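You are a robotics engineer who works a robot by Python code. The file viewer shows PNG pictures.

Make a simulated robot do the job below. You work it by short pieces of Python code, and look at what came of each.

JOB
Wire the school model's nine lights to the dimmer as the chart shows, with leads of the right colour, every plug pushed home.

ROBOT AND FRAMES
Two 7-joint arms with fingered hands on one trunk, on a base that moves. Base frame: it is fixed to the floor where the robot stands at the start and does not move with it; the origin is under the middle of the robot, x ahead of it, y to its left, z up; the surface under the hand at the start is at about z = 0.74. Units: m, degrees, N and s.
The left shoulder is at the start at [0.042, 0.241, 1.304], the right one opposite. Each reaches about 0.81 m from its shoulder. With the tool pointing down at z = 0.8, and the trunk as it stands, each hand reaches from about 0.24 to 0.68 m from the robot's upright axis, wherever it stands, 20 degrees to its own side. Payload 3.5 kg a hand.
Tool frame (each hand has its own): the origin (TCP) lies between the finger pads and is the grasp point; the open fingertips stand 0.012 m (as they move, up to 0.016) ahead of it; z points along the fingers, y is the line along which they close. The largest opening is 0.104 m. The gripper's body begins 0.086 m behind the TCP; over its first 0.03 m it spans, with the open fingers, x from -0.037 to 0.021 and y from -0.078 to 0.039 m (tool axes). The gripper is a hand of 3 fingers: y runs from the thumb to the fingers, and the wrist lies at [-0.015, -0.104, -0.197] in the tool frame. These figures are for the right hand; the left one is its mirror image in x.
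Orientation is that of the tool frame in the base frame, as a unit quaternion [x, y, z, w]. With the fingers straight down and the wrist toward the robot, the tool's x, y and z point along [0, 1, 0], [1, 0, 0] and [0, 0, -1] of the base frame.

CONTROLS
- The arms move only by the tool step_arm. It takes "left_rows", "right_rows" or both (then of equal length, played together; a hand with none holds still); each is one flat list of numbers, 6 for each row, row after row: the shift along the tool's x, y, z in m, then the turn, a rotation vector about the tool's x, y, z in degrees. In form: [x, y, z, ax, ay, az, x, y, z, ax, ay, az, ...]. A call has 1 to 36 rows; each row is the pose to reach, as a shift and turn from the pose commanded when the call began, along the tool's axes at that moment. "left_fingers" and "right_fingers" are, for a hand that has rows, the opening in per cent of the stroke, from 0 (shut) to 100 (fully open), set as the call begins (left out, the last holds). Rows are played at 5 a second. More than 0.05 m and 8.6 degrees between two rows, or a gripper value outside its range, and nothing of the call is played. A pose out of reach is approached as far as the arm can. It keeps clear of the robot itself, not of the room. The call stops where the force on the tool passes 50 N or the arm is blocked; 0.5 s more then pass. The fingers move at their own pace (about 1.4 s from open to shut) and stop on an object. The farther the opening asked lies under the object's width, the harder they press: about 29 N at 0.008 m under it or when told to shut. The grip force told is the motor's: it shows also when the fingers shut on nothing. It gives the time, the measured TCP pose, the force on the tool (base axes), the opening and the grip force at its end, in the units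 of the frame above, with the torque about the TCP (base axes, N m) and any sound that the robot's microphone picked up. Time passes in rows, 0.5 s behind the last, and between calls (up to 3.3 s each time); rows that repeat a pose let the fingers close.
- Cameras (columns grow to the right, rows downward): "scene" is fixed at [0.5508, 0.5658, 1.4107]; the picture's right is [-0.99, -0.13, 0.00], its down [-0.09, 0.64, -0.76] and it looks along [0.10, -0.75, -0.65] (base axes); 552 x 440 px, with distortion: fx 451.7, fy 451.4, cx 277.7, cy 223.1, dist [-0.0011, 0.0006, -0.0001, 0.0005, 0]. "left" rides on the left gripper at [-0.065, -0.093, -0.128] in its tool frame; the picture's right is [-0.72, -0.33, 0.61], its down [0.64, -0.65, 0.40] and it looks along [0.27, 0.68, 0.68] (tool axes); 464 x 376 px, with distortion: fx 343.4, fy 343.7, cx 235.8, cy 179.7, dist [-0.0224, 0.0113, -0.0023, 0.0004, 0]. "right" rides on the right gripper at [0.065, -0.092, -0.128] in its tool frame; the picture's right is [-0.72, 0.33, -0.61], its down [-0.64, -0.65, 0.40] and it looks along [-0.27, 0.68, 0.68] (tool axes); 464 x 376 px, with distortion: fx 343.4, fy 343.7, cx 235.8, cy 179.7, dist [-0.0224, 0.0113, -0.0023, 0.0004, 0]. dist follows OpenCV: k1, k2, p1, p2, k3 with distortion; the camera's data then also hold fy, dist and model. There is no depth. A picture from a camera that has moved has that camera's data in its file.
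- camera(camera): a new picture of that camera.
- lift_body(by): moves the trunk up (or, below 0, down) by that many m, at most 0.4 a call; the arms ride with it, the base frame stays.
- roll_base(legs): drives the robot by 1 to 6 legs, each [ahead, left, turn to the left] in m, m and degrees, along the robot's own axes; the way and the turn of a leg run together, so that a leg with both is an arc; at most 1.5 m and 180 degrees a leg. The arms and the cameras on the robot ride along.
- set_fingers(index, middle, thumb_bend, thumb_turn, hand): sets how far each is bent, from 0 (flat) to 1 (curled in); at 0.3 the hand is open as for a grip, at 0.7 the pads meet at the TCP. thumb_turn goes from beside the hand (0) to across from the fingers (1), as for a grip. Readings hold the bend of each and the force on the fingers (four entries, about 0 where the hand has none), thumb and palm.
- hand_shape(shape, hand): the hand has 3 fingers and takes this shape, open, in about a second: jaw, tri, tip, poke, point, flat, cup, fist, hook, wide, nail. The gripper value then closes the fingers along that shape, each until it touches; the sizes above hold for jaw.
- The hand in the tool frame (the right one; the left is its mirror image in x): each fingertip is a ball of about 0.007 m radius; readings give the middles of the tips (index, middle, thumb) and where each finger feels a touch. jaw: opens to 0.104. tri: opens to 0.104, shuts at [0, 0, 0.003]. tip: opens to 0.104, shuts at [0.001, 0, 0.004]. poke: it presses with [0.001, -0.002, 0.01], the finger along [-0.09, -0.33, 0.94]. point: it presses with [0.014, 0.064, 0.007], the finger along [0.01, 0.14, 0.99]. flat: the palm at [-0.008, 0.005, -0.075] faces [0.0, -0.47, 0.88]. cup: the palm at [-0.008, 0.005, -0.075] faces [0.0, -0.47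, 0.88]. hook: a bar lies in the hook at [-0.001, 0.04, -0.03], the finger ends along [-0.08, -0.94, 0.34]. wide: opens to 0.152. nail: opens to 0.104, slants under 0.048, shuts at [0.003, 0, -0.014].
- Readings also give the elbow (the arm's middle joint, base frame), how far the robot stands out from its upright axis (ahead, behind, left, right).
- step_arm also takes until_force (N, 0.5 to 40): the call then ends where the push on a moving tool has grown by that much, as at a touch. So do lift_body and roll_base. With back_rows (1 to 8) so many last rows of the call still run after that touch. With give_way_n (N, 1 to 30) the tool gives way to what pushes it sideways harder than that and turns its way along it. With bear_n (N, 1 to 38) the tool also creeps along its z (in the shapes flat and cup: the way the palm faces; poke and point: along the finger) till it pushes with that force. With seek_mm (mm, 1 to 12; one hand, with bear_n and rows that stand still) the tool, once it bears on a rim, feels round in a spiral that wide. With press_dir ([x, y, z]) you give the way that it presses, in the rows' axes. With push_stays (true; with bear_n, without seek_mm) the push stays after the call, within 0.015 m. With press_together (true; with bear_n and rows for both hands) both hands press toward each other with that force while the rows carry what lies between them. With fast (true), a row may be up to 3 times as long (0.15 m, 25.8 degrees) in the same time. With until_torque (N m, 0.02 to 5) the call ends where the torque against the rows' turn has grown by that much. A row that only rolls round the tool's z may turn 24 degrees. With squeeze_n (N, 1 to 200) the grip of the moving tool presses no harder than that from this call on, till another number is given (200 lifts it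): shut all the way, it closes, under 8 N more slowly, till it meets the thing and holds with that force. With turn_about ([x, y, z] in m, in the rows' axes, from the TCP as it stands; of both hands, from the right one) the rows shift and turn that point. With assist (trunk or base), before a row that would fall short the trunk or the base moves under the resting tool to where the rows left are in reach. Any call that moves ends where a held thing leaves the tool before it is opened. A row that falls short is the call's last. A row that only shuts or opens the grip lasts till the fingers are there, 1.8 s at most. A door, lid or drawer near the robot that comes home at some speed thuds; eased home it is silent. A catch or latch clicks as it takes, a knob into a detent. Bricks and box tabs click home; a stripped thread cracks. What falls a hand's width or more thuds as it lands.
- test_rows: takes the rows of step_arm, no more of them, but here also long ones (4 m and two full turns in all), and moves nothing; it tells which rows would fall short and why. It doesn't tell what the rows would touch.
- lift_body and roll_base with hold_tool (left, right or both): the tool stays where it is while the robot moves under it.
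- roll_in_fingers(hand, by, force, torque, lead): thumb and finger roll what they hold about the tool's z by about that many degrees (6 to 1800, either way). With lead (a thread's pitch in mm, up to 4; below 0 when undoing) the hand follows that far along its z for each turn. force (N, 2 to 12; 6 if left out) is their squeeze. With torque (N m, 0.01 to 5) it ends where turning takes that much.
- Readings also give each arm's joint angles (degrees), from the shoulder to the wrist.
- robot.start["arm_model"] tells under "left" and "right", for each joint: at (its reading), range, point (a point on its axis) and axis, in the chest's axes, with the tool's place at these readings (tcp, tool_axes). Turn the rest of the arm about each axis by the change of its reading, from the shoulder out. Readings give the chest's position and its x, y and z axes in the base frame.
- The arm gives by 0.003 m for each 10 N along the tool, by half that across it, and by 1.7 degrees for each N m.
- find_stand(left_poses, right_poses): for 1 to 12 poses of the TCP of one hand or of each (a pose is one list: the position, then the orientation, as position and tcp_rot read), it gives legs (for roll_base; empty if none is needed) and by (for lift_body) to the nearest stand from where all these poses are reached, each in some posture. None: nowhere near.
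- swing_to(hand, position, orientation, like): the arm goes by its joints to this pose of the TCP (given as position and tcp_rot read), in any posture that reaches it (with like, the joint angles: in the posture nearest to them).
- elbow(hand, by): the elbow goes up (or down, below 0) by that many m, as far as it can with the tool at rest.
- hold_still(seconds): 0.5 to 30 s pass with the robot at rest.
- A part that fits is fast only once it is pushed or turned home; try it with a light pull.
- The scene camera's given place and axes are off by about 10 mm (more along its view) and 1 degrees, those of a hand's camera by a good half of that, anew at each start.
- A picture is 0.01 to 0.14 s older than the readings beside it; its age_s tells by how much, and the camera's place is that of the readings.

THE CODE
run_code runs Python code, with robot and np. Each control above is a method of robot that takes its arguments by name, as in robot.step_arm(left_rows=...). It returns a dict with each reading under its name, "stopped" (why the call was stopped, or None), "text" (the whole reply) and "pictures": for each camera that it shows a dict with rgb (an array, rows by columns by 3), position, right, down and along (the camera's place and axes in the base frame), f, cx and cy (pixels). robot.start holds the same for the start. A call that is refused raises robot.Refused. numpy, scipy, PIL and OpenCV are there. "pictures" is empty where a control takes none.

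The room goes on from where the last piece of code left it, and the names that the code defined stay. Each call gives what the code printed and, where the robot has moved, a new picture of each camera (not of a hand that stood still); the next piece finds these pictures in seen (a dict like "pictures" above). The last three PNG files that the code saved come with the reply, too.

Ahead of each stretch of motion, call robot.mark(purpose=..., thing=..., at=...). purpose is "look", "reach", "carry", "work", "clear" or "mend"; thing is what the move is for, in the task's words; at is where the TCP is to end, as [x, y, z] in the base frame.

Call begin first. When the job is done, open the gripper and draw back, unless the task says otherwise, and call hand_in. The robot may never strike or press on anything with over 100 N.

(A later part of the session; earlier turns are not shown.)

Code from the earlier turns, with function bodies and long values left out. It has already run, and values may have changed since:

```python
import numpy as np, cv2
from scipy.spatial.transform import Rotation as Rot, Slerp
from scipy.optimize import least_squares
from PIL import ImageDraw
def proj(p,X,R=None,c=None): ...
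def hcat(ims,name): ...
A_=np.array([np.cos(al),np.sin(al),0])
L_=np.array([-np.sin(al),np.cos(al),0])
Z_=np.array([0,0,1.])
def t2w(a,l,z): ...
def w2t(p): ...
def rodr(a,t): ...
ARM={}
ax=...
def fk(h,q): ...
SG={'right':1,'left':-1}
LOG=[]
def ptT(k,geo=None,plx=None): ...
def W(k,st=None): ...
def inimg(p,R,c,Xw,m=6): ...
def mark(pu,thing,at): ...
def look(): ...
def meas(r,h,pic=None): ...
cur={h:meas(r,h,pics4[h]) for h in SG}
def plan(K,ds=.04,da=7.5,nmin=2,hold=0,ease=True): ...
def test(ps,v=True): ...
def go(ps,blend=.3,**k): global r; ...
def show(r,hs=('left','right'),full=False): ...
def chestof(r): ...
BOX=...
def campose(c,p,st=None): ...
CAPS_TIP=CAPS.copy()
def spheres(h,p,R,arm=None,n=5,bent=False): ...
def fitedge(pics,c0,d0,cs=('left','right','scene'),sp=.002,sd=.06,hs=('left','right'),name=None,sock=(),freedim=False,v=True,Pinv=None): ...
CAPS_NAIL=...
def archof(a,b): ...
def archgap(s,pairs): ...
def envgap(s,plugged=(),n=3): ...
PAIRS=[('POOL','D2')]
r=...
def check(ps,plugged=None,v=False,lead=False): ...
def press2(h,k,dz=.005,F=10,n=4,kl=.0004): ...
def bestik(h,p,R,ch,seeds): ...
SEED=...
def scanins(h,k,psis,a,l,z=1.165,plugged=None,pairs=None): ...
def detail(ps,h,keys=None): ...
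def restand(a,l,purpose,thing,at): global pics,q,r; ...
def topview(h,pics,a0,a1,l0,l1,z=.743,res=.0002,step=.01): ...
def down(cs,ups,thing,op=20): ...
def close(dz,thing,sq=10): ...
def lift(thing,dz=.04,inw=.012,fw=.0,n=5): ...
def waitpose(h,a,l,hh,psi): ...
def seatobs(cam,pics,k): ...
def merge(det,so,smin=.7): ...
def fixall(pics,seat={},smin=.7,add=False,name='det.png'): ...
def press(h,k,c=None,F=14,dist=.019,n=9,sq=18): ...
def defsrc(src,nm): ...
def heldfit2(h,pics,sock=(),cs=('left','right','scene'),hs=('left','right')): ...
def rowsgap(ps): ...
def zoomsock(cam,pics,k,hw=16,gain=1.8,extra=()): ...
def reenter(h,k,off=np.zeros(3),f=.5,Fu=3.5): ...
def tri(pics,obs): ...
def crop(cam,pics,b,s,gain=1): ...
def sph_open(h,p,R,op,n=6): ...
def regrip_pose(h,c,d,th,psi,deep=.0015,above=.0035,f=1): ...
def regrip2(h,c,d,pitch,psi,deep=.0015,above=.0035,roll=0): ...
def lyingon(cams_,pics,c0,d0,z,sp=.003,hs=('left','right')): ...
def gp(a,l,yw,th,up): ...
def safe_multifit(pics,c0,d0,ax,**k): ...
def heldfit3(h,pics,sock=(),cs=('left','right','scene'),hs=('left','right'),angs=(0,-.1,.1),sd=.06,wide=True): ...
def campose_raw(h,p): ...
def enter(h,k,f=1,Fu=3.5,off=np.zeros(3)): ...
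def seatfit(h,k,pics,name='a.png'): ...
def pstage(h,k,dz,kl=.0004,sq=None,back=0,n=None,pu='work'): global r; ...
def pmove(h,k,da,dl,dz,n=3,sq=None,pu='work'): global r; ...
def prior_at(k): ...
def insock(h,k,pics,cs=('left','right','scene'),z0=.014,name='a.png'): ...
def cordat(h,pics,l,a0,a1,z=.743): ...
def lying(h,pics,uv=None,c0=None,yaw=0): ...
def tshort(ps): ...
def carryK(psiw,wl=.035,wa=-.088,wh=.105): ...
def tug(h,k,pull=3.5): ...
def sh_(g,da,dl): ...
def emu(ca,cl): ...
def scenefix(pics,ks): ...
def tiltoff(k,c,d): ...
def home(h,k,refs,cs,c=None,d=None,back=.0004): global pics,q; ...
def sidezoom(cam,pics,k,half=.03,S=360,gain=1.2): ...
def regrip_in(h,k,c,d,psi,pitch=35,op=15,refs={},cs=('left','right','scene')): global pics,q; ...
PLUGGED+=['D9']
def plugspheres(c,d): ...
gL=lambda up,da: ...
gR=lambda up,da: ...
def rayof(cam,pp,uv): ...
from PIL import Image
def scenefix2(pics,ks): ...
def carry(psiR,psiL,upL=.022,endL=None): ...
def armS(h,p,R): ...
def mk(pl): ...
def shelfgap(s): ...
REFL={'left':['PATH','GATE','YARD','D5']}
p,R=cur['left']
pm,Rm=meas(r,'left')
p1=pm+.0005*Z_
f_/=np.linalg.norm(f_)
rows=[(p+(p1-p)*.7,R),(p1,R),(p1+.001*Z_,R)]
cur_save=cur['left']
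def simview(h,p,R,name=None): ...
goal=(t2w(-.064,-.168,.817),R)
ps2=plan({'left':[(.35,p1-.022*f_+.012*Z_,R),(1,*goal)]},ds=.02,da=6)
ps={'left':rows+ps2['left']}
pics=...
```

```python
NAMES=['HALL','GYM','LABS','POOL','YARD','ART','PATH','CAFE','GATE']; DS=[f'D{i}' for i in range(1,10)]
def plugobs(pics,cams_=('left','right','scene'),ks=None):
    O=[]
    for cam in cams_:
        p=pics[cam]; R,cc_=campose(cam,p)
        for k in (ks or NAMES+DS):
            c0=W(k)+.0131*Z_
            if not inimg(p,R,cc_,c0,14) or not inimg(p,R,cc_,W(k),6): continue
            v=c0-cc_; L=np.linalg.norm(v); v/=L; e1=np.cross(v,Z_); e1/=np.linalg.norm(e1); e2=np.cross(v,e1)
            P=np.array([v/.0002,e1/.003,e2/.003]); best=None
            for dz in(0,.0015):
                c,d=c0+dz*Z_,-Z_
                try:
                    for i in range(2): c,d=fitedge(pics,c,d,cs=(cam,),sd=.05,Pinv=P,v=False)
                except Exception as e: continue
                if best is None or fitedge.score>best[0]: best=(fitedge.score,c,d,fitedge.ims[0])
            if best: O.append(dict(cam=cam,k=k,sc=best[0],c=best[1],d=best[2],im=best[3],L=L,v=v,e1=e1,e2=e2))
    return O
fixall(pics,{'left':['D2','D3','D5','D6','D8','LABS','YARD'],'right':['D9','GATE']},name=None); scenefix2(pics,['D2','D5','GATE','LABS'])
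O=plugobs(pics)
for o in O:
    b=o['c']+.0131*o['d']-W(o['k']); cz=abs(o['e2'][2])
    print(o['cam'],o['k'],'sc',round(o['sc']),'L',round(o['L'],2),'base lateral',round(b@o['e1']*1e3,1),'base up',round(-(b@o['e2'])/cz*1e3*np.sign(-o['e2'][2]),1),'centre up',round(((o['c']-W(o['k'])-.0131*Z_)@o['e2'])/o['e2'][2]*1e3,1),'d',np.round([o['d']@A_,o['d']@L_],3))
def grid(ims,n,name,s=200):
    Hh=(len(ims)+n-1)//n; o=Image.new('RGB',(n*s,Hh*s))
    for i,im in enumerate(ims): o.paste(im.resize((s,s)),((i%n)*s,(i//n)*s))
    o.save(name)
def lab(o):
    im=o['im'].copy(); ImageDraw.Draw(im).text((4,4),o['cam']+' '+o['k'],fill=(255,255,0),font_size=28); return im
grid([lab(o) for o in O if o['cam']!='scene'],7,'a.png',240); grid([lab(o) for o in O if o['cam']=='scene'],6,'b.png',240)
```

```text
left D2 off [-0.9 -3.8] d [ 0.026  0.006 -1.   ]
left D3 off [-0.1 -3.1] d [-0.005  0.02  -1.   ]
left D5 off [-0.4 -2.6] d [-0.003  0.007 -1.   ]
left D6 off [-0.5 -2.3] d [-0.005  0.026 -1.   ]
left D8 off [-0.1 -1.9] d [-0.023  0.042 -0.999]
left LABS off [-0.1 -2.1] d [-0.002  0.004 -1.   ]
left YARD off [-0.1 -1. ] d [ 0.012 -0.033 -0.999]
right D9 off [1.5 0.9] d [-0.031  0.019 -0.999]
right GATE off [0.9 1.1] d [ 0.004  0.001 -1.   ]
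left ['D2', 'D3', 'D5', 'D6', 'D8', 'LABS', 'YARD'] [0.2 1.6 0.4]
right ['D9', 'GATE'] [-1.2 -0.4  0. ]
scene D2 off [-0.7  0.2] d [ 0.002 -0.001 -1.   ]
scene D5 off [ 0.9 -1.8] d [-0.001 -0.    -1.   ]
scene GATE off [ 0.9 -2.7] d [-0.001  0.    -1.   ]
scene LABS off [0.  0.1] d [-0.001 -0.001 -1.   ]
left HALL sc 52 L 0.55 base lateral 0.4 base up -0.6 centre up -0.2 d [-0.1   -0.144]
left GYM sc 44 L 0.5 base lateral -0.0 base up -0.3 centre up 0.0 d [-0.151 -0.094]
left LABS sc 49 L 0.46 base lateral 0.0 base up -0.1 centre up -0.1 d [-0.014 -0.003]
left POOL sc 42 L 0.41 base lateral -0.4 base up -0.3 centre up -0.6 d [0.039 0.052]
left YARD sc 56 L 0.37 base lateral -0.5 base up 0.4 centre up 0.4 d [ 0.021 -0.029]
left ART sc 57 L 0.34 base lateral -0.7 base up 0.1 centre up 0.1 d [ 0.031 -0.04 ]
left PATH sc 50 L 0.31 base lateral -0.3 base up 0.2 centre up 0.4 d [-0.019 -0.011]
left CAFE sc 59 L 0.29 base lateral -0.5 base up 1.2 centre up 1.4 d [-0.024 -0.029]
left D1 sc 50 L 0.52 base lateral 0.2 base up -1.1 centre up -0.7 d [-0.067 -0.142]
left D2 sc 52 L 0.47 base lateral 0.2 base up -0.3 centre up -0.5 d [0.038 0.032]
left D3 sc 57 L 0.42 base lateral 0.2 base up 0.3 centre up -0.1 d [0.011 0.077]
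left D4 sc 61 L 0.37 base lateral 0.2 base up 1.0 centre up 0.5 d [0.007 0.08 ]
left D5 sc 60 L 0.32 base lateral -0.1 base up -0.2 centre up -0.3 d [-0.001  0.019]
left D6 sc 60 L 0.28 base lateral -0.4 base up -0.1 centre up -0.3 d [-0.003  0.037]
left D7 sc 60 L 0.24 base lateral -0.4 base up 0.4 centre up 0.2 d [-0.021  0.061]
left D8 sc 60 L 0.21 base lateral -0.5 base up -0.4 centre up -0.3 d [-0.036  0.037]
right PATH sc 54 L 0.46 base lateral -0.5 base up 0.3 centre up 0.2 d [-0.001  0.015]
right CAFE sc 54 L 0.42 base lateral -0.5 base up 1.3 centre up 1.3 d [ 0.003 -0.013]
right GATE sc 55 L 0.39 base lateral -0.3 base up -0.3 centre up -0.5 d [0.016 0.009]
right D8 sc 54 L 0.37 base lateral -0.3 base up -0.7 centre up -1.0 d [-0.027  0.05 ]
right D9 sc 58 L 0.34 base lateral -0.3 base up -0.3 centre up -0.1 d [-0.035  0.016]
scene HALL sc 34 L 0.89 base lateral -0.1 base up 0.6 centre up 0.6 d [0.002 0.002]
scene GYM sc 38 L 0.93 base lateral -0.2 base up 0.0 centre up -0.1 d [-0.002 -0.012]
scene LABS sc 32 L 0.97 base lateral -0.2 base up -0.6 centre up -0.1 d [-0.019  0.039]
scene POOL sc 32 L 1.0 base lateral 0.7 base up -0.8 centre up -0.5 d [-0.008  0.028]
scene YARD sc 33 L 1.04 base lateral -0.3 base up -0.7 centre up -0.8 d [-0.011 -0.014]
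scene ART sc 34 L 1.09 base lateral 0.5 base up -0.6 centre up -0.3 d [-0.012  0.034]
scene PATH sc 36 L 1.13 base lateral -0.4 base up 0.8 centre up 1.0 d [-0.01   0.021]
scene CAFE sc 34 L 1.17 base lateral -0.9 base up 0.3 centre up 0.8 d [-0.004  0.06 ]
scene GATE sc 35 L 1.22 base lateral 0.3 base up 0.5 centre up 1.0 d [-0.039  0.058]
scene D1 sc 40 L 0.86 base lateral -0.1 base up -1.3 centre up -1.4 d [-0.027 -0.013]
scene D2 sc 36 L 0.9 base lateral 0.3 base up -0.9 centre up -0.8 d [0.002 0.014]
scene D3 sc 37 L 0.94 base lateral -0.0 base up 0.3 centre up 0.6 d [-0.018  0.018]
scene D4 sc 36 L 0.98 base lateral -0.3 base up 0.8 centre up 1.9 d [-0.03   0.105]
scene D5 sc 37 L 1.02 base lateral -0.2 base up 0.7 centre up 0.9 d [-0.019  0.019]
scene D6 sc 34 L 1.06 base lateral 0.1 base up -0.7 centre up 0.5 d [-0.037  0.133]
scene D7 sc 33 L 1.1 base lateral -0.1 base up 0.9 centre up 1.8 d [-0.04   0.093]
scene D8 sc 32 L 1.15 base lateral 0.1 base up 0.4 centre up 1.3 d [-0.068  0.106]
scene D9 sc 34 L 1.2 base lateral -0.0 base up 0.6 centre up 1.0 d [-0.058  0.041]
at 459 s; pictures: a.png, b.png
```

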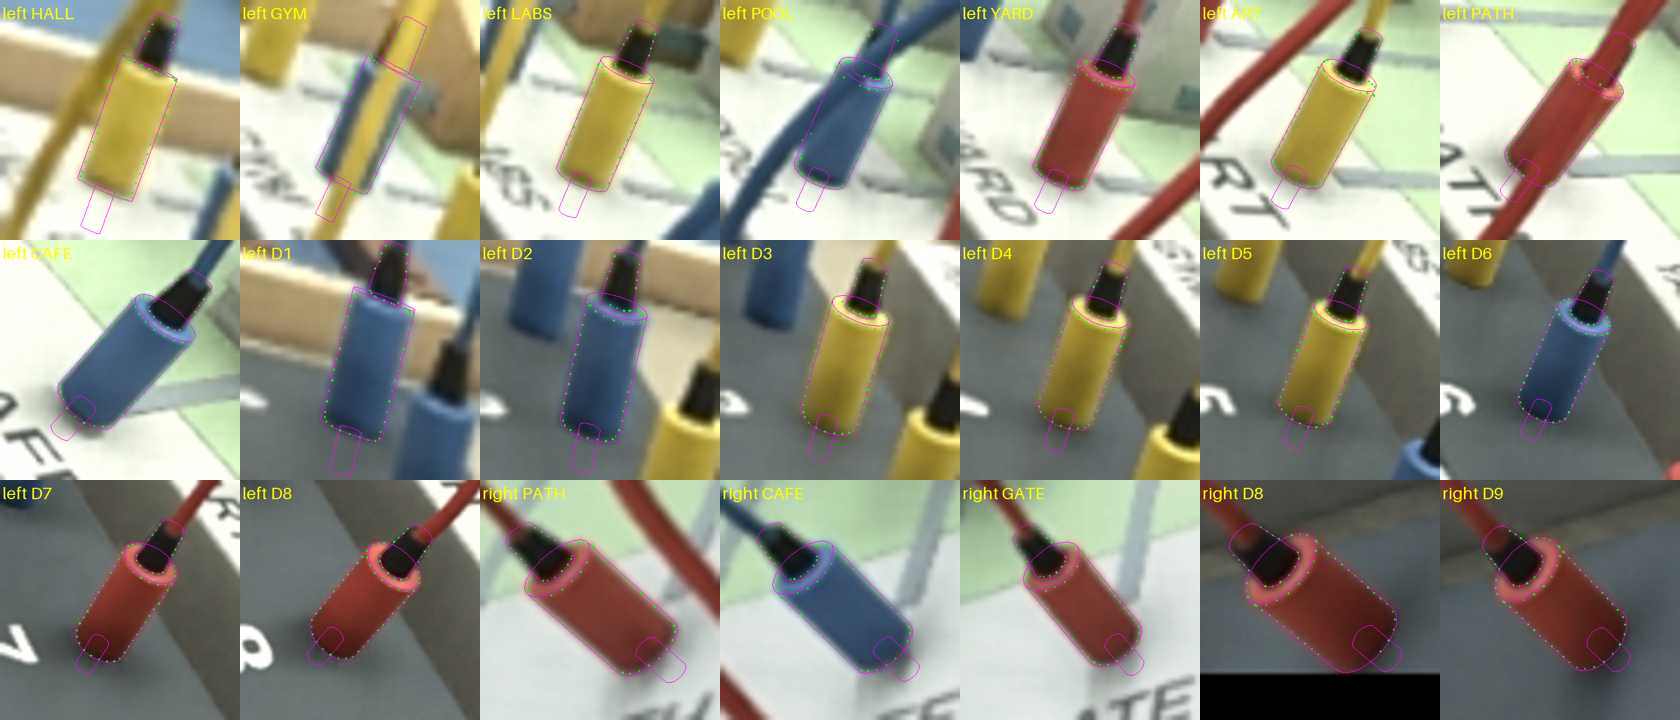

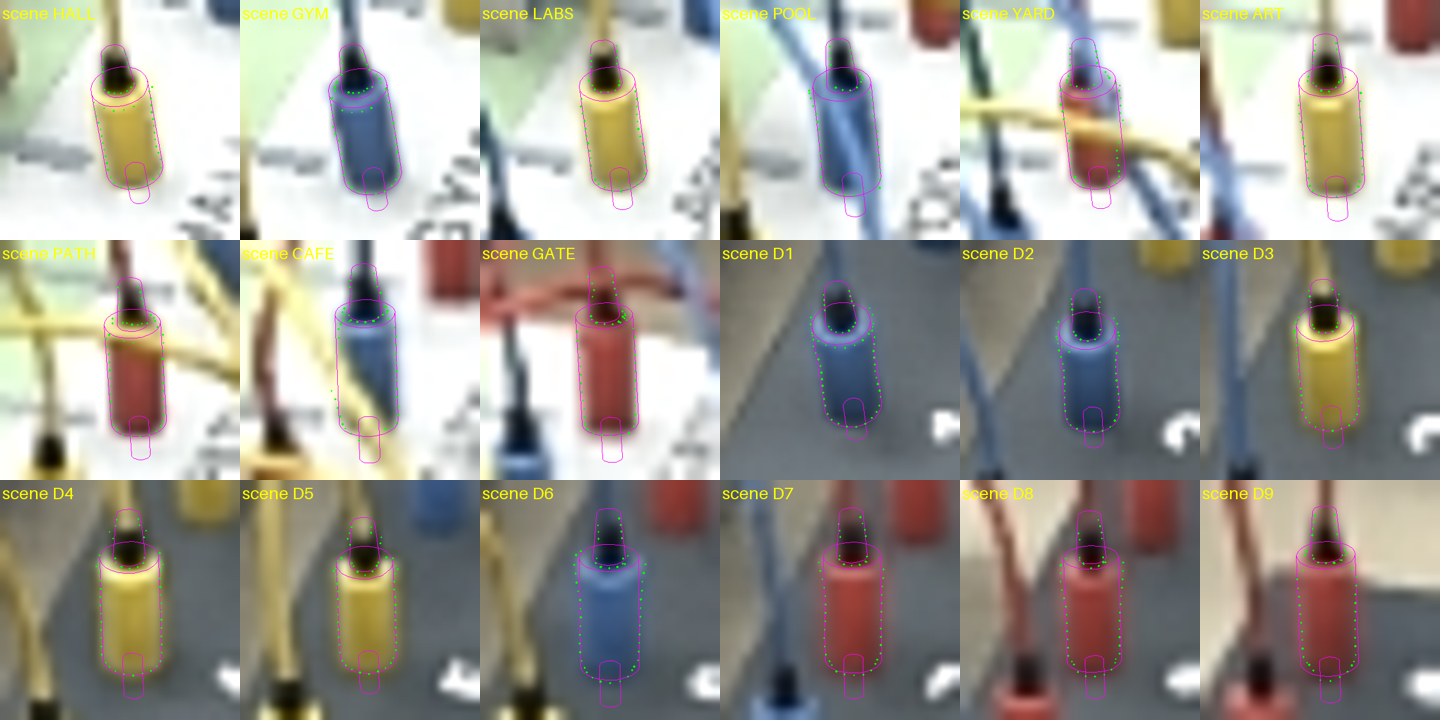

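```python
crop('scene',pics,(170,95,320,300),6).save('a.png')
crop('right',pics,(0,130,200,376),4.5).save('b.png')
print(CAPS_TIP)
```

```text
[[ 0.     0.011  0.005  0.002  0.02  -0.008  0.008]
 [ 0.002  0.02  -0.008  0.006  0.033 -0.033  0.008]
 [ 0.006  0.033 -0.033  0.012  0.03  -0.075  0.009]
 [-0.014  0.028 -0.075 -0.013  0.031 -0.03   0.009]
 [-0.013  0.031 -0.03  -0.01   0.003 -0.031  0.008]
 [-0.01   0.003 -0.031 -0.008 -0.005 -0.047  0.007]
 [ 0.    -0.012  0.003  0.    -0.021 -0.012  0.009]
 [ 0.    -0.021 -0.012  0.002 -0.036 -0.04   0.011]
 [ 0.002 -0.036 -0.04   0.005 -0.04  -0.085  0.015]
 [-0.012  0.022 -0.08  -0.012 -0.05  -0.125  0.017]
 [ 0.008  0.022 -0.08   0.008 -0.05  -0.125  0.017]
 [-0.015 -0.068 -0.149 -0.015 -0.074 -0.157  0.04 ]
 [-0.015 -0.104 -0.197 -0.015 -0.104 -0.197  0.052]
 [ 0.066 -0.093 -0.13   0.04  -0.085 -0.15   0.022]]
at 459 s; pictures: a.png, b.png
```

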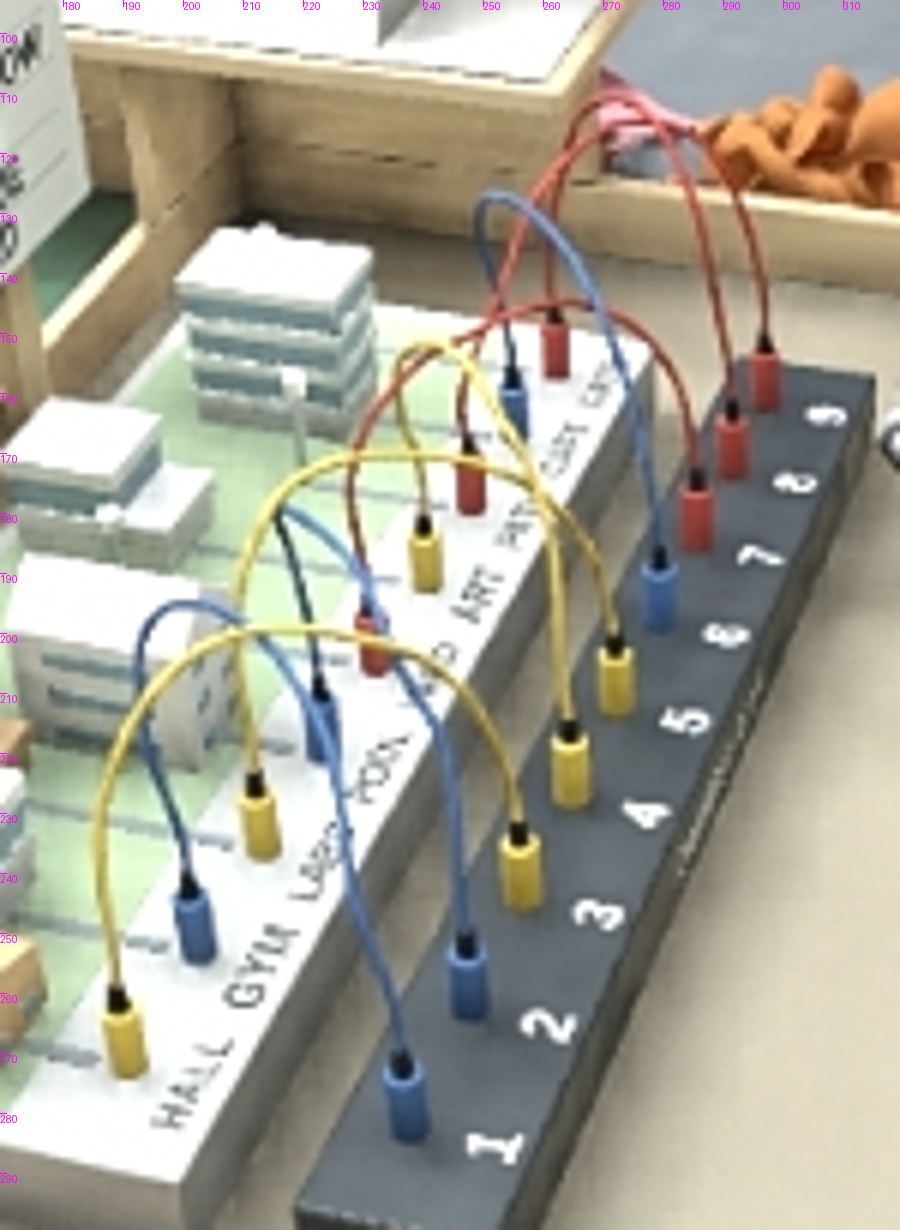

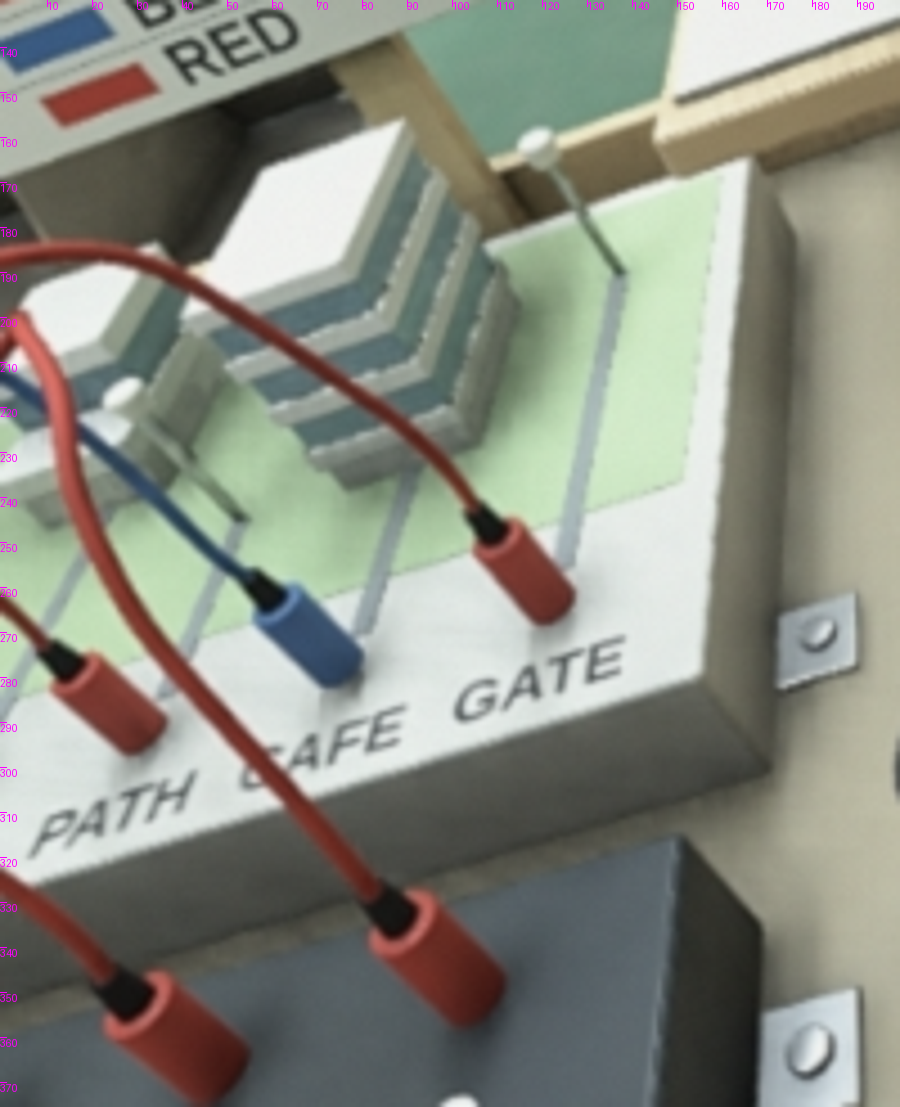

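```python
from scipy.special import comb
sc_=lambda P:np.array(P)/6+[169.5,94.5]; lc_=lambda P:np.array(P)/3-.33; rc_=lambda P:np.array(P)/4.5+[-.4,129.6]
CO={('CAFE','D6'):dict(scene=sc_([(505,320),(490,265),(478,220),(490,195),(520,205),(560,245),(595,305),(625,385),(645,470)]),left=lc_([(780,335),(850,265),(950,195),(1040,140),(1130,118),(1230,128),(1320,155),(1391,190),(1391,550),(1340,615)]),right=rc_([(170,505),(90,435),(0,375)])),
('PATH','D9'):dict(scene=sc_([(462,395),(475,350),(500,295),(520,235),(550,175),(590,135),(640,117),(690,130),(725,180),(750,250)]),left=lc_([(1170,500),(1210,455),(1280,425),(1391,412),(1270,960),(1391,860)]),right=rc_([(300,805),(220,720),(140,625),(85,520),(62,420),(45,350),(20,318),(0,345),(0,600)])),
('GATE','D8'):dict(scene=sc_([(550,260),(553,200),(568,140),(590,105),(620,97),(650,115),(680,170),(705,250),(720,330)]),left=lc_([(1050,670),(1100,590),(1160,500),(1220,420),(1300,345),(1391,290)]),right=rc_([(430,450),(350,390),(270,335),(190,285),(100,253),(0,255),(60,920),(0,875)])),
('YARD','D7'):dict(scene=sc_([(355,530),(353,470),(375,405),(420,355),(490,322),(560,303),(620,318),(665,365),(688,420)]),left=lc_([(900,480),(980,405),(1060,325),(1115,250),(1128,180),(1105,110),(1065,68),(1030,120),(985,210),(940,290)])),
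('ART','D4'):dict(scene=sc_([(418,455),(402,400),(403,360),(425,343),(460,358),(500,405),(535,480),(555,570),(565,660)]),left=lc_([(1035,360),(1070,280),(1095,200),(1098,120),(1075,45),(1045,0),(650,150),(700,70),(760,5)])),
('LABS','D5'):dict(scene=sc_([(240,690),(240,600),(260,525),(310,472),(390,455),(470,462),(540,490),(590,555)]),left=lc_([(700,240),(740,150),(790,50),(825,5),(820,130),(860,60),(890,5)])),
('POOL','D2'):dict(scene=sc_([(308,610),(290,545),(280,510),(320,525),(365,580),(405,670),(440,730),(458,830)]),left=lc_([(880,195),(915,125),(932,55),(920,0),(545,40),(565,0)])),
('GYM','D1'):dict(scene=sc_([(170,810),(145,730),(142,650),(180,605),(240,620),(300,690),(335,780),(355,880),(385,990)])),
('HALL','D3'):dict(scene=sc_([(105,920),(100,820),(125,730),(180,665),(270,630),(370,635),(450,675),(500,750)]),left=lc_([(595,80),(628,0),(715,50),(745,0)]))}
def bez(P,n=120):
    t=np.linspace(0,1,n)[:,None]; m=len(P)-1; return sum(comb(m,i)*t**i*(1-t)**(m-i)*P[i] for i in range(m+1))
CORD={}
for (a,b),ob in CO.items():
    A0,B0=W(a)+.0367*Z_,W(b)+.0367*Z_; ar=archof(a,b); top=ar[:,2].max()-A0[2]
    x0=np.r_[.04,.04,np.concatenate([A0+(B0-A0)*u+top*w*Z_ for u,w in((.15,1.15),(.5,1.35),(.85,1.15))])]
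    def cv(x): return bez(np.array([A0,A0+x[0]*Z_,x[2:5],x[5:8],x[8:11],B0+x[1]*Z_,B0]))
    def f(x):
        C=cv(x); o=[]
        for cam,uv in ob.items():
            Rc,cc_=campose(cam,pics[cam]); U=proj(pics[cam],C,Rc,cc_); s0,s1=U[:-1],U[1:]; e=s1-s0
            t=np.clip(((uv[:,None]-s0)*e).sum(2)/((e*e).sum(1)+1e-9),0,1); o.append(np.linalg.norm(s0+t[...,None]*e-uv[:,None],axis=2).min(1)/(.7 if cam=='scene' else 1.5))
        return np.concatenate(o+[[(np.linalg.norm(np.diff(C,axis=0),axis=1).sum()-.283)/.008],(x-x0)/.04])
    s=least_squares(f,x0,x_scale=.01,loss='soft_l1'); C=cv(s.x); CORD[(a,b)]=C; q_=w2t(C)
    print(a,b,'rms',np.sqrt(np.mean(s.fun**2)).round(2),'len',np.linalg.norm(np.diff(C,axis=0),axis=1).sum().round(3),'apex',q_[q_[:,2].argmax()].round(3),'amax',q_[:,0].max().round(3),'amin',q_[:,0].min().round(3),[q_[np.argmax(q_[:,2]>z)][:2].round(3).tolist() for z in(.84,.86,.88)])
import matplotlib; matplotlib.use('Agg'); import matplotlib.pyplot as plt
fig,ax=plt.subplots(2,1,figsize=(13,9))
for (a,b),C in CORD.items():
    q_=w2t(C); ax[0].plot(-q_[:,1],q_[:,0],label=a); ax[0].text(-q_[0,1],.105,a); ax[1].plot(-q_[:,1],q_[:,2])
for a_ in ax: a_.set_aspect('equal'); a_.grid()
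plt.savefig('a.png',dpi=90)
```

```text
CAFE D6 rms 0.97 len 0.286 apex [ 0.067 -0.115  0.917] amax 0.102 amin 0.0 [[0.099, -0.165], [0.101, -0.16], [0.102, -0.152]]
PATH D9 rms 1.19 len 0.286 apex [ 0.055 -0.209  0.915] amax 0.097 amin 0.0 [[0.095, -0.114], [0.092, -0.124], [0.088, -0.148]]
GATE D8 rms 1.01 len 0.286 apex [ 0.048 -0.187  0.932] amax 0.097 amin 0.0 [[0.096, -0.223], [0.094, -0.222], [0.09, -0.219]]
YARD D7 rms 0.82 len 0.288 apex [ 0.07  -0.038  0.907] amax 0.098 amin -0.0 [[0.098, 0.001], [0.098, 0.003], [0.096, 0.002]]
ART D4 rms 0.84 len 0.285 apex [ 0.056 -0.001  0.923] amax 0.097 amin -0.0 [[0.097, -0.053], [0.097, -0.047], [0.094, -0.039]]
LABS D5 rms 0.53 len 0.286 apex [0.07  0.066 0.919] amax 0.1 amin 0.0 [[0.098, 0.11], [0.1, 0.107], [0.099, 0.102]]
POOL D2 rms 0.61 len 0.284 apex [0.066 0.1   0.914] amax 0.1 amin -0.0 [[0.098, 0.056], [0.1, 0.057], [0.1, 0.061]]
GYM D1 rms 0.74 len 0.288 apex [0.069 0.173 0.933] amax 0.103 amin -0.0 [[0.099, 0.169], [0.102, 0.169], [0.103, 0.17]]
HALL D3 rms 0.38 len 0.284 apex [0.066 0.165 0.918] amax 0.101 amin 0.0 [[0.099, 0.22], [0.101, 0.215], [0.1, 0.205]]
Traceback (most recent call last):
  File "code283", line 27, in <module>
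    import matplotlib; matplotlib.use('Agg'); import matplotlib.pyplot as plt
    ^^^^^^^^^^^^^^^^^
ModuleNotFoundError: No module named 'matplotlib'
at 459 s; pictures: none, as the robot has not moved
```

```python
seen_b=[]
for e in LOG:
    x,y,hd=e['robot x, y, heading']; t=w2t(np.array([x,y,0.]))
    if not seen_b or np.linalg.norm(t[:2]-seen_b[-1][1])>.01: seen_b.append((e['t'],t[:2].round(3)))
print(seen_b)
for h in SG: print(h,np.degrees(ARM[h]['rng']).round().tolist())
t,Rt,pts,axs=fk('right',ARM['right']['q0']); print(pts.round(3), np.linalg.norm(pts[3]-pts[1])+np.linalg.norm(pts[5]-pts[3]))
print(len(SEED['right']))
CAPS_POINT=np.array([[.014,.063,0,.0135,.060,-.018,.0073],[.0135,.060,-.018,.012,.053,-.042,.0078],[.012,.053,-.042,.010,.030,-.073,.0088],
 [-.014,.028,-.072,-.0116,.0265,-.028,.0088],[-.0116,.0265,-.028,-.01,0,-.038,.008],[-.01,0,-.038,-.009,-.003,-.058,.007],
 [0,.004,-.024,0,-.016,-.022,.009],[0,-.016,-.022,.001,-.036,-.047,.011]]+CAPS_NAIL[8:].tolist())
def sphC(C,h,p,R,n=5):
    s=np.concatenate([np.c_[np.linspace(c[:3],c[3:6],n),np.full(n,c[6])] for c in C]); s[:,0]*=SG[h]; s[:,:3]=s[:,:3]@R.T+p; return s
CT={k[0]:w2t(C[::3]) for k,C in CORD.items()}; OWN={k[1]:k[0] for k in CORD}; OWN.update({k[0]:k[0] for k in CORD})
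def cordgap(s,n=3,skip=None):
    q_=w2t(s[:,:3]); out=[]
    for k,C in CT.items():
        D=np.linalg.norm(q_[:,None]-C[None],axis=2)-s[:,3:4]-.002; out.append((round(float(D.min()),3),k))
    return sorted(out)[:n]
BOX.append((0.29,0.4,-0.22,0.3,1.25))
BX=np.array(BOX); BX[13]=(.114,.45,-.445,-.295,.885)
def rigidgap(s,k):
    g=envgap(s,[x for x in PLUGGED if x!=k],3); return g
```

```text
[(7.8, array([-0.524,  0.168])), (157.1, array([-0.582,  0.203])), (163.3, array([-0.526,  0.277])), (265.6, array([-0.522, -0.029])), (302.9, array([-0.567, -0.008])), (349.1, array([-0.573, -0.12 ])), (350.4, array([-0.574, -0.208]))]
right [[-66.0, 170.0], [-23.0, 147.0], [-147.0, 147.0], [2.0, 144.0], [-164.0, 164.0], [-115.0, 115.0], [-172.0, 172.0]]
left [[-66.0, 170.0], [-23.0, 147.0], [-147.0, 147.0], [2.0, 144.0], [-164.0, 164.0], [-115.0, 115.0], [-172.0, 172.0]]
[[ 0.02  -0.174  0.   ]
 [ 0.02  -0.24   0.   ]
 [ 0.046 -0.281 -0.077]
 [ 0.132 -0.374 -0.248]
 [ 0.212 -0.363 -0.199]
 [ 0.335 -0.316 -0.063]
 [ 0.371 -0.316 -0.105]] 0.5828558833724751
3
at 459 s; pictures: none, as the robot has not moved
```

```python
TW=np.array([A_,L_,Z_])
def gaps_batch(S,k):
    # S: (N,m,4) spheres in the table frame
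    q_=S[...,:3]; rad=S[...,3]; rig=np.full(len(S),9.)
    for i,(a0,a1,l0,l1,z) in enumerate(BOX):
        dz=np.maximum(0,q_[...,2]-z)
        if i==13: dz=np.maximum(dz,.862-q_[...,2])
        if i==14: dz=np.maximum(dz,.88-q_[...,2])
        d=np.sqrt(np.maximum(0,np.maximum(a0-q_[...,0],q_[...,0]-a1))**2+np.maximum(0,np.maximum(l0-q_[...,1],q_[...,1]-l1))**2+dz**2)-rad; rig=np.minimum(rig,d.min(1))
    for kk in PLUGGED:
        if kk==k: continue
        c=ptT(kk); rr=np.linalg.norm(q_[...,:2]-c[:2],axis=2); hh=q_[...,2]-c[2]
        d=np.minimum(np.hypot(np.maximum(0,rr-.0064),np.maximum(0,hh-.026)),np.hypot(np.maximum(0,rr-.003),np.maximum(0,hh-.037)))-rad; rig=np.minimum(rig,d.min(1))
    from scipy.spatial import cKDTree
    own=cKDTree(w2t(CORD[[x for x in CORD if k in x][0]][::2])); oth=cKDTree(np.concatenate([w2t(C[::2]) for x,C in CORD.items() if k not in x]))
    f=lambda T,sl:(T.query(q_[:,sl].reshape(-1,3))[0].reshape(len(S),-1)-rad[:,sl]-.002).min(1)
    return rig,f(own,slice(3,None)),f(oth,slice(None))
def loc(C,h,n=4):
    s=np.concatenate([np.c_[np.linspace(c[:3],c[3:6],n),np.full(n,c[6])] for c in C]); s[:,0]*=SG[h]; return s
rng_=np.random.default_rng(0); RS=Rot.random(120000,random_state=1).as_matrix()   # in the table frame
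def search_point(h,k,maxang=40,top=400,stands=((-.516,-.209),(-.464,-.209),(-.464,-.1),(-.464,-.3))):
    fa=np.array([.01*SG[h],.14,.99]); tip=np.array([.014*SG[h],.063,0]); F=RS@fa; m=F[:,2]<-np.cos(np.radians(maxang)); Rr=RS[m]; F=F[m]
    hz=-F[:,:2]; az=np.arctan2(hz[:,1],hz[:,0])+rng_.uniform(-.6,.6,len(Rr))
    c=ptT(k); ball=np.c_[c[0]+.0099*np.cos(az),c[1]+.0099*np.sin(az),np.full(len(az),c[2]+.0325)]
    P=ball-Rr@tip; s=loc(CAPS_POINT,h); S=np.concatenate([np.einsum('nij,mj->nmi',Rr,s[:,:3])+P[:,None],np.broadcast_to(s[:,3:],(len(Rr),len(s),1))],2)
    rig,own,oth=gaps_batch(S,k); sc=np.minimum(np.minimum(rig-.003,own+.006),oth); 
    wr=P+Rr@np.array([-.015*SG[h],-.104,-.197]); out=[]
    okr=np.linalg.norm(wr-[-.43,wr[:,1].mean(),1.25],axis=1)<.6
    for i in np.argsort(-(sc-(~okr)))[:top]:
        Rw=TW.T@Rr[i]; pw=t2w(*P[i]); out.append((sc[i],rig[i],own[i],oth[i],pw,Rw,np.degrees(az[i]),np.degrees(np.arccos(-F[i,2])),wr[i]))
    return out
import time
for h in ('right','left'):
    t0=time.time(); out=search_point(h,'CAFE',top=60); print(h,time.time()-t0)
    for o in out[::6]:
        ms=[round(bestik(h,o[4],o[5],(t2w(a,l,1.165),chestof(r)[1]),SEED[h])[0]) for a,l in((-.516,-.209),(-.464,-.209))]
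        print(np.round(o[:4],3),'az',round(o[6]),'tilt',round(o[7]),'wrist',o[8].round(3),'y',(TW@o[5][:,1]).round(2),ms)
```

```text
right 4.853217363357544
[0.009 0.012 0.011 0.01 ] az -106 tilt 31 wrist [-0.044 -0.356  0.94 ] y [0.88 0.41 0.22] [45, 50]
[0.008 0.011 0.008 0.008] az -130 tilt 23 wrist [-0.021 -0.352  0.966] y [0.8  0.58 0.16] [42, 49]
[0.007 0.011 0.011 0.007] az -109 tilt 35 wrist [-0.073 -0.35   0.911] y [0.74 0.51 0.44] [46, 52]
[ 0.006  0.026 -0.     0.008] az 57 tilt 39 wrist [ 0.124 -0.134  1.069] y [ 0.2   0.65 -0.73] [-106, -65]
[0.006 0.009 0.009 0.006] az -107 tilt 25 wrist [-0.04  -0.35   0.951] y [0.71 0.65 0.29] [45, 51]
[0.005 0.026 0.001 0.005] az 50 tilt 34 wrist [ 0.14  -0.166  1.069] y [ 0.23  0.71 -0.67] [-96, -55]
[0.005 0.008 0.012 0.005] az -96 tilt 35 wrist [-0.032 -0.369  0.931] y [0.87 0.43 0.23] [44, 52]
[0.004 0.007 0.011 0.007] az -122 tilt 33 wrist [-0.05  -0.364  0.921] y [0.61 0.67 0.42] [45, 53]
[0.004 0.007 0.012 0.004] az -118 tilt 39 wrist [-0.054 -0.365  0.914] y [0.43 0.79 0.44] [46, 53]
[ 0.004  0.026 -0.002  0.006] az 54 tilt 37 wrist [ 0.132 -0.139  1.069] y [ 0.03  0.7  -0.71] [-94, -72]
left 3.8292012214660645
[0.012 0.026 0.007 0.012] az -65 tilt 31 wrist [ 0.14  -0.167  1.068] y [ 0.05 -0.78 -0.63] [-71, -33]
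[0.009 0.021 0.009 0.009] az -105 tilt 25 wrist [-0.018 -0.365  0.952] y [0.29 0.92 0.27] [-163, -108]
[0.009 0.023 0.009 0.009] az -114 tilt 26 wrist [-0.016 -0.369  0.948] y [0.39 0.87 0.31] [-165, -112]
[0.008 0.011 0.011 0.012] az -105 tilt 33 wrist [-0.028 -0.379  0.92 ] y [0.29 0.87 0.4 ] [-182, -140]
[0.007 0.026 0.002 0.007] az -183 tilt 28 wrist [-0.052 -0.054  0.999] y [ 0.49 -0.87  0.  ] [51, 48]
[0.007 0.015 0.008 0.007] az -116 tilt 23 wrist [-0.005 -0.366  0.961] y [0.34 0.9  0.25] [-162, -118]
[0.006 0.012 0.011 0.006] az -74 tilt 35 wrist [-0.051 -0.35   0.934] y [0.73 0.59 0.36] [-121, -119]
[0.006 0.017 0.01  0.006] az -84 tilt 32 wrist [-0.051 -0.354  0.931] y [0.6  0.7  0.38] [-133, -135]
[0.006 0.026 0.002 0.006] az -92 tilt 32 wrist [ 0.128 -0.178  1.07 ] y [-0.03 -0.76 -0.64] [-61, -26]
[0.005 0.009 0.009 0.005] az -132 tilt 26 wrist [-0.009 -0.361  0.964] y [0.01 0.99 0.12] [-161, -121]
at 459 s; pictures: none, as the robot has not moved
```

```python
def Sbatch(h,P,Rr,C=None):
    s=loc(CAPS_POINT if C is None else C,h); return np.concatenate([np.einsum('nij,mj->nmi',Rr,s[:,:3])+P[:,None],np.broadcast_to(s[:,3:],(len(Rr),len(s),1))],2)
DIRS=np.array([[np.cos(e)*np.cos(a),np.cos(e)*np.sin(a),np.sin(e)] for e in np.radians([15,30,45,60,75,89]) for a in np.radians(np.arange(0,360,15 if e<1.2 else 45))])
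def approach(h,k,pw,Rw):
    P0=w2t(pw); Rr=TW@Rw; ds=np.array([.012,.025,.04,.055,.07,.09,.11]); P=(P0+DIRS[:,None]*ds[None,:,None]).reshape(-1,3)
    rig,own,oth=gaps_batch(Sbatch(h,P,np.broadcast_to(Rr,(len(P),3,3))),k); sc=np.minimum(np.minimum(rig-.003,own+.006),oth).reshape(len(DIRS),-1).min(1)
    fa=-(Rr@np.array([.01*SG[h],.14,.99])); fa[2]=0; sc-=(DIRS@fa<0)*1
    i=sc.argmax(); return sc[i],DIRS[i]
def best_point(h,k,n=120,maxang=36,stand=(-.516,-.209),show_=5):
    out=search_point(h,k,maxang=maxang,top=n); ch=(t2w(*stand,1.165),chestof(r)[1]); res=[]
    for o in out:
        if np.linalg.norm(o[8]-[stand[0]+.04,stand[1]-.24*SG[h],1.17])>.62: continue
        m=bestik(h,o[4],o[5],ch,SEED[h][:2])[0]
        if m>12:
            a,dv=approach(h,k,o[4],o[5]); res.append((min(o[0],a),a,dv,m,o))
        if len(res)>=14: break
    res.sort(key=lambda x:-x[0])
    for s_,a,dv,m,o in res[:show_]: print(h,k,'sc',round(s_,3),np.round(o[1:4],3),'app',round(a,3),dv.round(2),'az',round(o[6]),'tilt',round(o[7]),'wrist',o[8].round(2),'y',(TW@o[5][:,1]).round(2),'m',round(m))
    return res
BP={}; t0=time.time()
for h,k in(('right','CAFE'),('left','CAFE'),('left','PATH'),('right','PATH')):
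    BP[h,k]=best_point(h,k,show_=4); print(round(time.time()-t0))
```

```text
right CAFE sc 0.007 [0.01  0.009 0.011] app 0.015 [-0.68 -0.68  0.26] az -135 tilt 27 wrist [-0.03 -0.36  0.95] y [0.79 0.56 0.25] m 44
right CAFE sc 0.007 [0.01  0.009 0.009] app 0.013 [-0.48 -0.84  0.26] az -113 tilt 24 wrist [-0.04 -0.35  0.96] y [0.79 0.56 0.22] m 44
right CAFE sc 0.007 [0.01  0.008 0.007] app 0.013 [-0.68 -0.68  0.26] az -121 tilt 23 wrist [-0.02 -0.35  0.97] y [0.8  0.58 0.16] m 42
right CAFE sc 0.007 [0.01  0.008 0.007] app 0.013 [-0.68 -0.68  0.26] az -123 tilt 22 wrist [-0.02 -0.35  0.97] y [0.76 0.62 0.19] m 42
8
left CAFE sc 0.004 [0.019 0.004 0.007] app 0.004 [-0.48  0.13  0.87] az 151 tilt 10 wrist [-0.07 -0.1   1.01] y [ 1.   -0.01 -0.06] m 46
left CAFE sc 0.004 [0.026 0.002 0.004] app 0.004 [-0.48  0.13  0.87] az 166 tilt 2 wrist [-0.05 -0.11  1.03] y [ 0.98 -0.18 -0.11] m 43
left CAFE sc 0.003 [0.014 0.005 0.003] app 0.005 [-0.26  0.    0.97] az 151 tilt 12 wrist [-0.08 -0.11  1.  ] y [1.   0.   0.02] m 47
left CAFE sc 0.003 [0.018 0.003 0.003] app 0.004 [-0.48  0.13  0.87] az 132 tilt 10 wrist [-0.06 -0.12  1.02] y [ 0.99  0.09 -0.1 ] m 44
16
left PATH sc 0.005 [0.011 0.007 0.005] app 0.005 [-0.61  0.61  0.5 ] az 144 tilt 21 wrist [-0.06  0.04  0.97] y [ 0.83 -0.52  0.21] m 62
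left PATH sc 0.004 [0.009 0.008 0.004] app 0.005 [-0.5   0.5   0.71] az 135 tilt 23 wrist [-0.07  0.04  0.96] y [ 0.83 -0.5   0.25] m 62
left PATH sc 0.003 [0.008 0.009 0.006] app 0.003 [-0.5   0.5   0.71] az 110 tilt 26 wrist [-0.06  0.05  0.95] y [ 0.85 -0.44  0.28] m 63
left PATH sc 0.003 [0.013 0.008 0.004] app 0.003 [-0.61  0.35  0.71] az 102 tilt 27 wrist [-0.06  0.05  0.94] y [ 0.8  -0.51  0.31] m 58
31
right PATH sc 0.003 [0.025 0.002 0.005] app 0.003 [-0.48 -0.13  0.87] az 175 tilt 6 wrist [-0.06 -0.16  1.02] y [ 0.98  0.21 -0.05] m 15
right PATH sc 0.002 [ 0.026 -0.003  0.006] app 0.002 [-0.5   0.    0.87] az -136 tilt 3 wrist [-0.05 -0.16  1.03] y [ 0.99  0.04 -0.13] m 13
right PATH sc 0.001 [0.023 0.002 0.003] app 0.001 [-0.5   0.    0.87] az -176 tilt 5 wrist [-0.06 -0.17  1.02] y [ 0.98  0.21 -0.05] m 17
36
at 459 s; pictures: none, as the robot has not moved
```

```python
t0=time.time()
for h,k in(('left','YARD'),('right','YARD'),('left','D7'),('left','D4')):
    BP[h,k]=best_point(h,k,show_=4); print(round(time.time()-t0))
```

```text
left YARD sc 0.011 [0.015 0.005 0.011] app 0.013 [-0.61 -0.35  0.71] az -154 tilt 16 wrist [-0.08 -0.07  1.  ] y [0.93 0.35 0.07] m 32
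left YARD sc 0.011 [0.016 0.006 0.011] app 0.013 [-0.61 -0.35  0.71] az -114 tilt 16 wrist [-0.08 -0.07  1.  ] y [0.95 0.29 0.07] m 35
left YARD sc 0.01 [0.017 0.006 0.01 ] app 0.012 [-0.68 -0.18  0.71] az -92 tilt 18 wrist [-0.08 -0.07  1.  ] y [0.96 0.26 0.08] m 35
left YARD sc 0.01 [0.018 0.004 0.011] app 0.01 [-0.68 -0.18  0.71] az -133 tilt 19 wrist [-0.06 -0.08  1.01] y [ 0.97  0.24 -0.  ] m 33
10
18
left D7 sc 0.018 [0.026 0.012 0.037] app 0.029 [-0.75  0.43  0.5 ] az 142 tilt 36 wrist [-0.23 -0.01  0.91] y [ 0.9  -0.07  0.42] m 31
left D7 sc 0.018 [0.026 0.012 0.047] app 0.029 [-0.84  0.22  0.5 ] az 173 tilt 36 wrist [-0.25 -0.11  0.91] y [0.86 0.29 0.42] m 34
left D7 sc 0.018 [0.026 0.012 0.046] app 0.029 [-0.84  0.22  0.5 ] az 168 tilt 36 wrist [-0.24 -0.17  0.92] y [0.7  0.66 0.28] m 25
left D7 sc 0.018 [0.026 0.012 0.033] app 0.029 [-0.75  0.43  0.5 ] az 129 tilt 36 wrist [-0.22 -0.    0.91] y [ 0.93 -0.02  0.36] m 31
27
left D4 sc 0.018 [0.026 0.012 0.022] app 0.027 [-0.84  0.22  0.5 ] az 121 tilt 36 wrist [-0.19  0.16  0.97] y [ 0.97  0.22 -0.09] m 36
left D4 sc 0.018 [0.026 0.012 0.025] app 0.028 [-0.75  0.43  0.5 ] az 124 tilt 35 wrist [-0.2   0.17  0.95] y [0.99 0.14 0.07] m 36
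left D4 sc 0.018 [0.026 0.012 0.033] app 0.029 [-0.75  0.43  0.5 ] az 124 tilt 36 wrist [-0.22  0.17  0.91] y [ 0.93 -0.02  0.36] m 37
left D4 sc 0.018 [0.026 0.012 0.023] app 0.027 [-0.75  0.43  0.5 ] az 126 tilt 35 wrist [-0.19  0.19  0.95] y [ 0.99 -0.    0.1 ] m 42
36
at 459 s; pictures: none, as the robot has not moved
```

```python
s=sphC(CAPS_POINT,'left',*cur['left']); print(envgap(s,PLUGGED),cordgap(s))
mark('reach','plug in dimmer 7, to press it fully home',w2t(cur['left'][0])*0+cur['left'][0])
r=robot.hand_shape(shape='point',hand='left'); LOG.append(r); show(r,('left',)); print(r['left_fingertips'],r['left_bend'],r['left_shape'])
q,pics=look()
def drawcaps(cam,h,C,box,scale,pose=None):
    p=pics[cam]; Rc,cc_=campose(cam,p); I=crop(cam,pics,box,scale); dr=ImageDraw.Draw(I); s=sphC(C,h,*(pose or meas(r,h)),n=3)
    for x in s[:36]:
        uv=(proj(p,x[None,:3],Rc,cc_)[0]-box[:2]+.5)*scale; rad=x[3]*p['f']/np.linalg.norm(x[:3]-cc_)*scale; dr.ellipse([uv[0]-rad,uv[1]-rad,uv[0]+rad,uv[1]+rad],outline=(255,0,255))
    return I
hcat([drawcaps('left','left',CAPS_POINT,(0,0,464,376),2),drawcaps('scene','left',CAPS_POINT,(300,110,400,200),8)],'a.png')
```

```text
[(0.047, 'D7'), (0.047, 'box0'), (0.065, 'D6')] [(0.047, 'YARD'), (0.065, 'CAFE'), (0.073, 'GATE')]
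t 460.6 stopped None []
  left tcp [-0.0633 -0.1669  0.8178] cur [-0.0638 -0.1676  0.8173] F [0.3, 0.3, -0.5] T [-0.02, -0.02, -0.01] w 0.0958 g 0.0 ff [0.0, 0.1, 0.0, 0.0, 0.1, 0.0]
      tips [-0.0135, 0.0635, -0.0007] [-0.0183, 0.033, -0.0264] touch None
[[-0.0135, 0.0635, -0.0007], [0.0102, -0.0081, -0.0549], [-0.0183, 0.033, -0.0264]] [0.28, 0.98, 1.0, 0.67] point
at 461 s; pictures: scene, left, a.png
```

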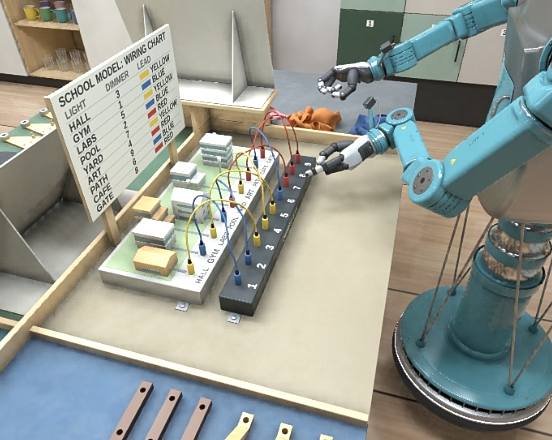

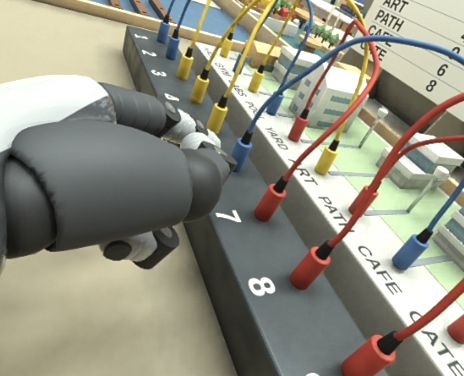

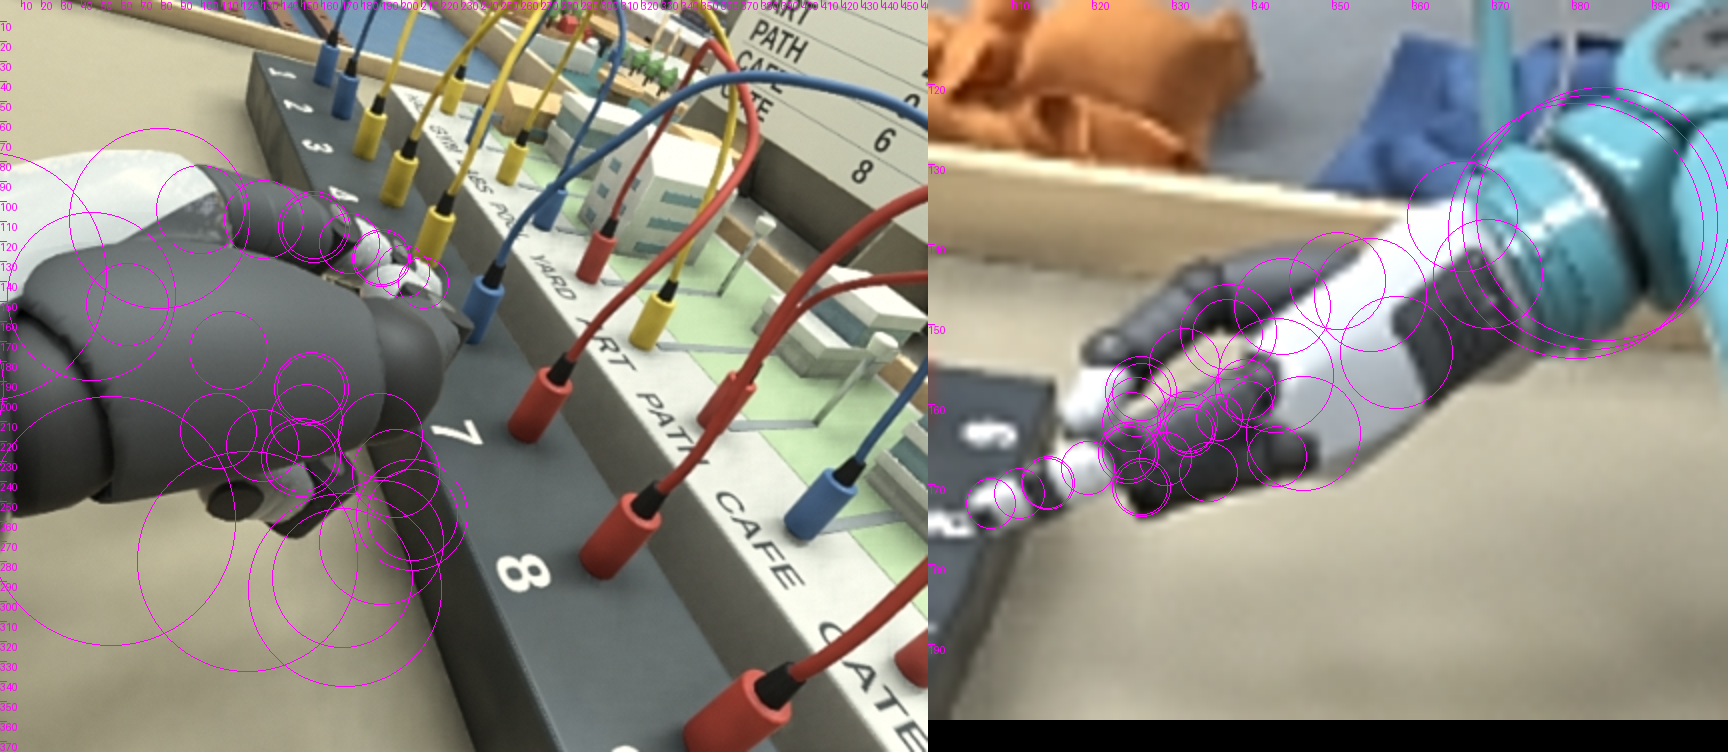

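```python
pm,Rm=meas(r,'left')
def tri2(obs):
    def f(X): 
        o=[]
        for cam,uv in obs.items():
            Rc,cc_=campose(cam,pics[cam]); o.append((proj(pics[cam],X[None],Rc,cc_)[0]-uv)*(3 if cam=='scene' else .5))
        return np.concatenate(o)
    s=least_squares(f,pm.copy(),x_scale=.01); return Rm.T@(s.x-pm),s.fun.round(1)
for ob in({'scene':(334,144.4),'left':(203,180)},{'scene':(321.9,153.1),'left':(222,160)},{'scene':(319.6,161.2),'left':(205,148)},{'scene':(307.8,172.5),'left':(211,141)}): print(tri2(ob))
CAPS_POINT[0,:3]=[.0135,.0635,-.0007]; CAPS_POINT[5,3:6]=[-.0102,-.008,-.055]
CAPS_POINT[6]=[.0183,.033,-.0264,.016,.014,-.021,.008]; CAPS_POINT[7]=[.016,.014,-.021,.015,-.012,-.043,.0095]; CAPS_POINT[8]=[.015,-.012,-.043,.008,-.036,-.085,.0145]
hcat([drawcaps('left','left',CAPS_POINT,(0,0,464,376),2),drawcaps('scene','left',CAPS_POINT,(300,110,400,200),8)],'a.png')
```

```text
(array([-0.0282, -0.0185, -0.0551]), array([-0.9, -0.6, -0.8,  0.2]))
(array([-0.0272,  0.0099, -0.0305]), array([ 0.2,  0.2,  0.2, -0.1]))
(array([-0.0188,  0.0307, -0.0252]), array([-0.8, -0.6, -1.1,  0.3]))
(array([-0.0136,  0.0627, -0.0007]), array([-0.2, -0.2, -0.4,  0.1]))
at 461 s; pictures: a.png
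```

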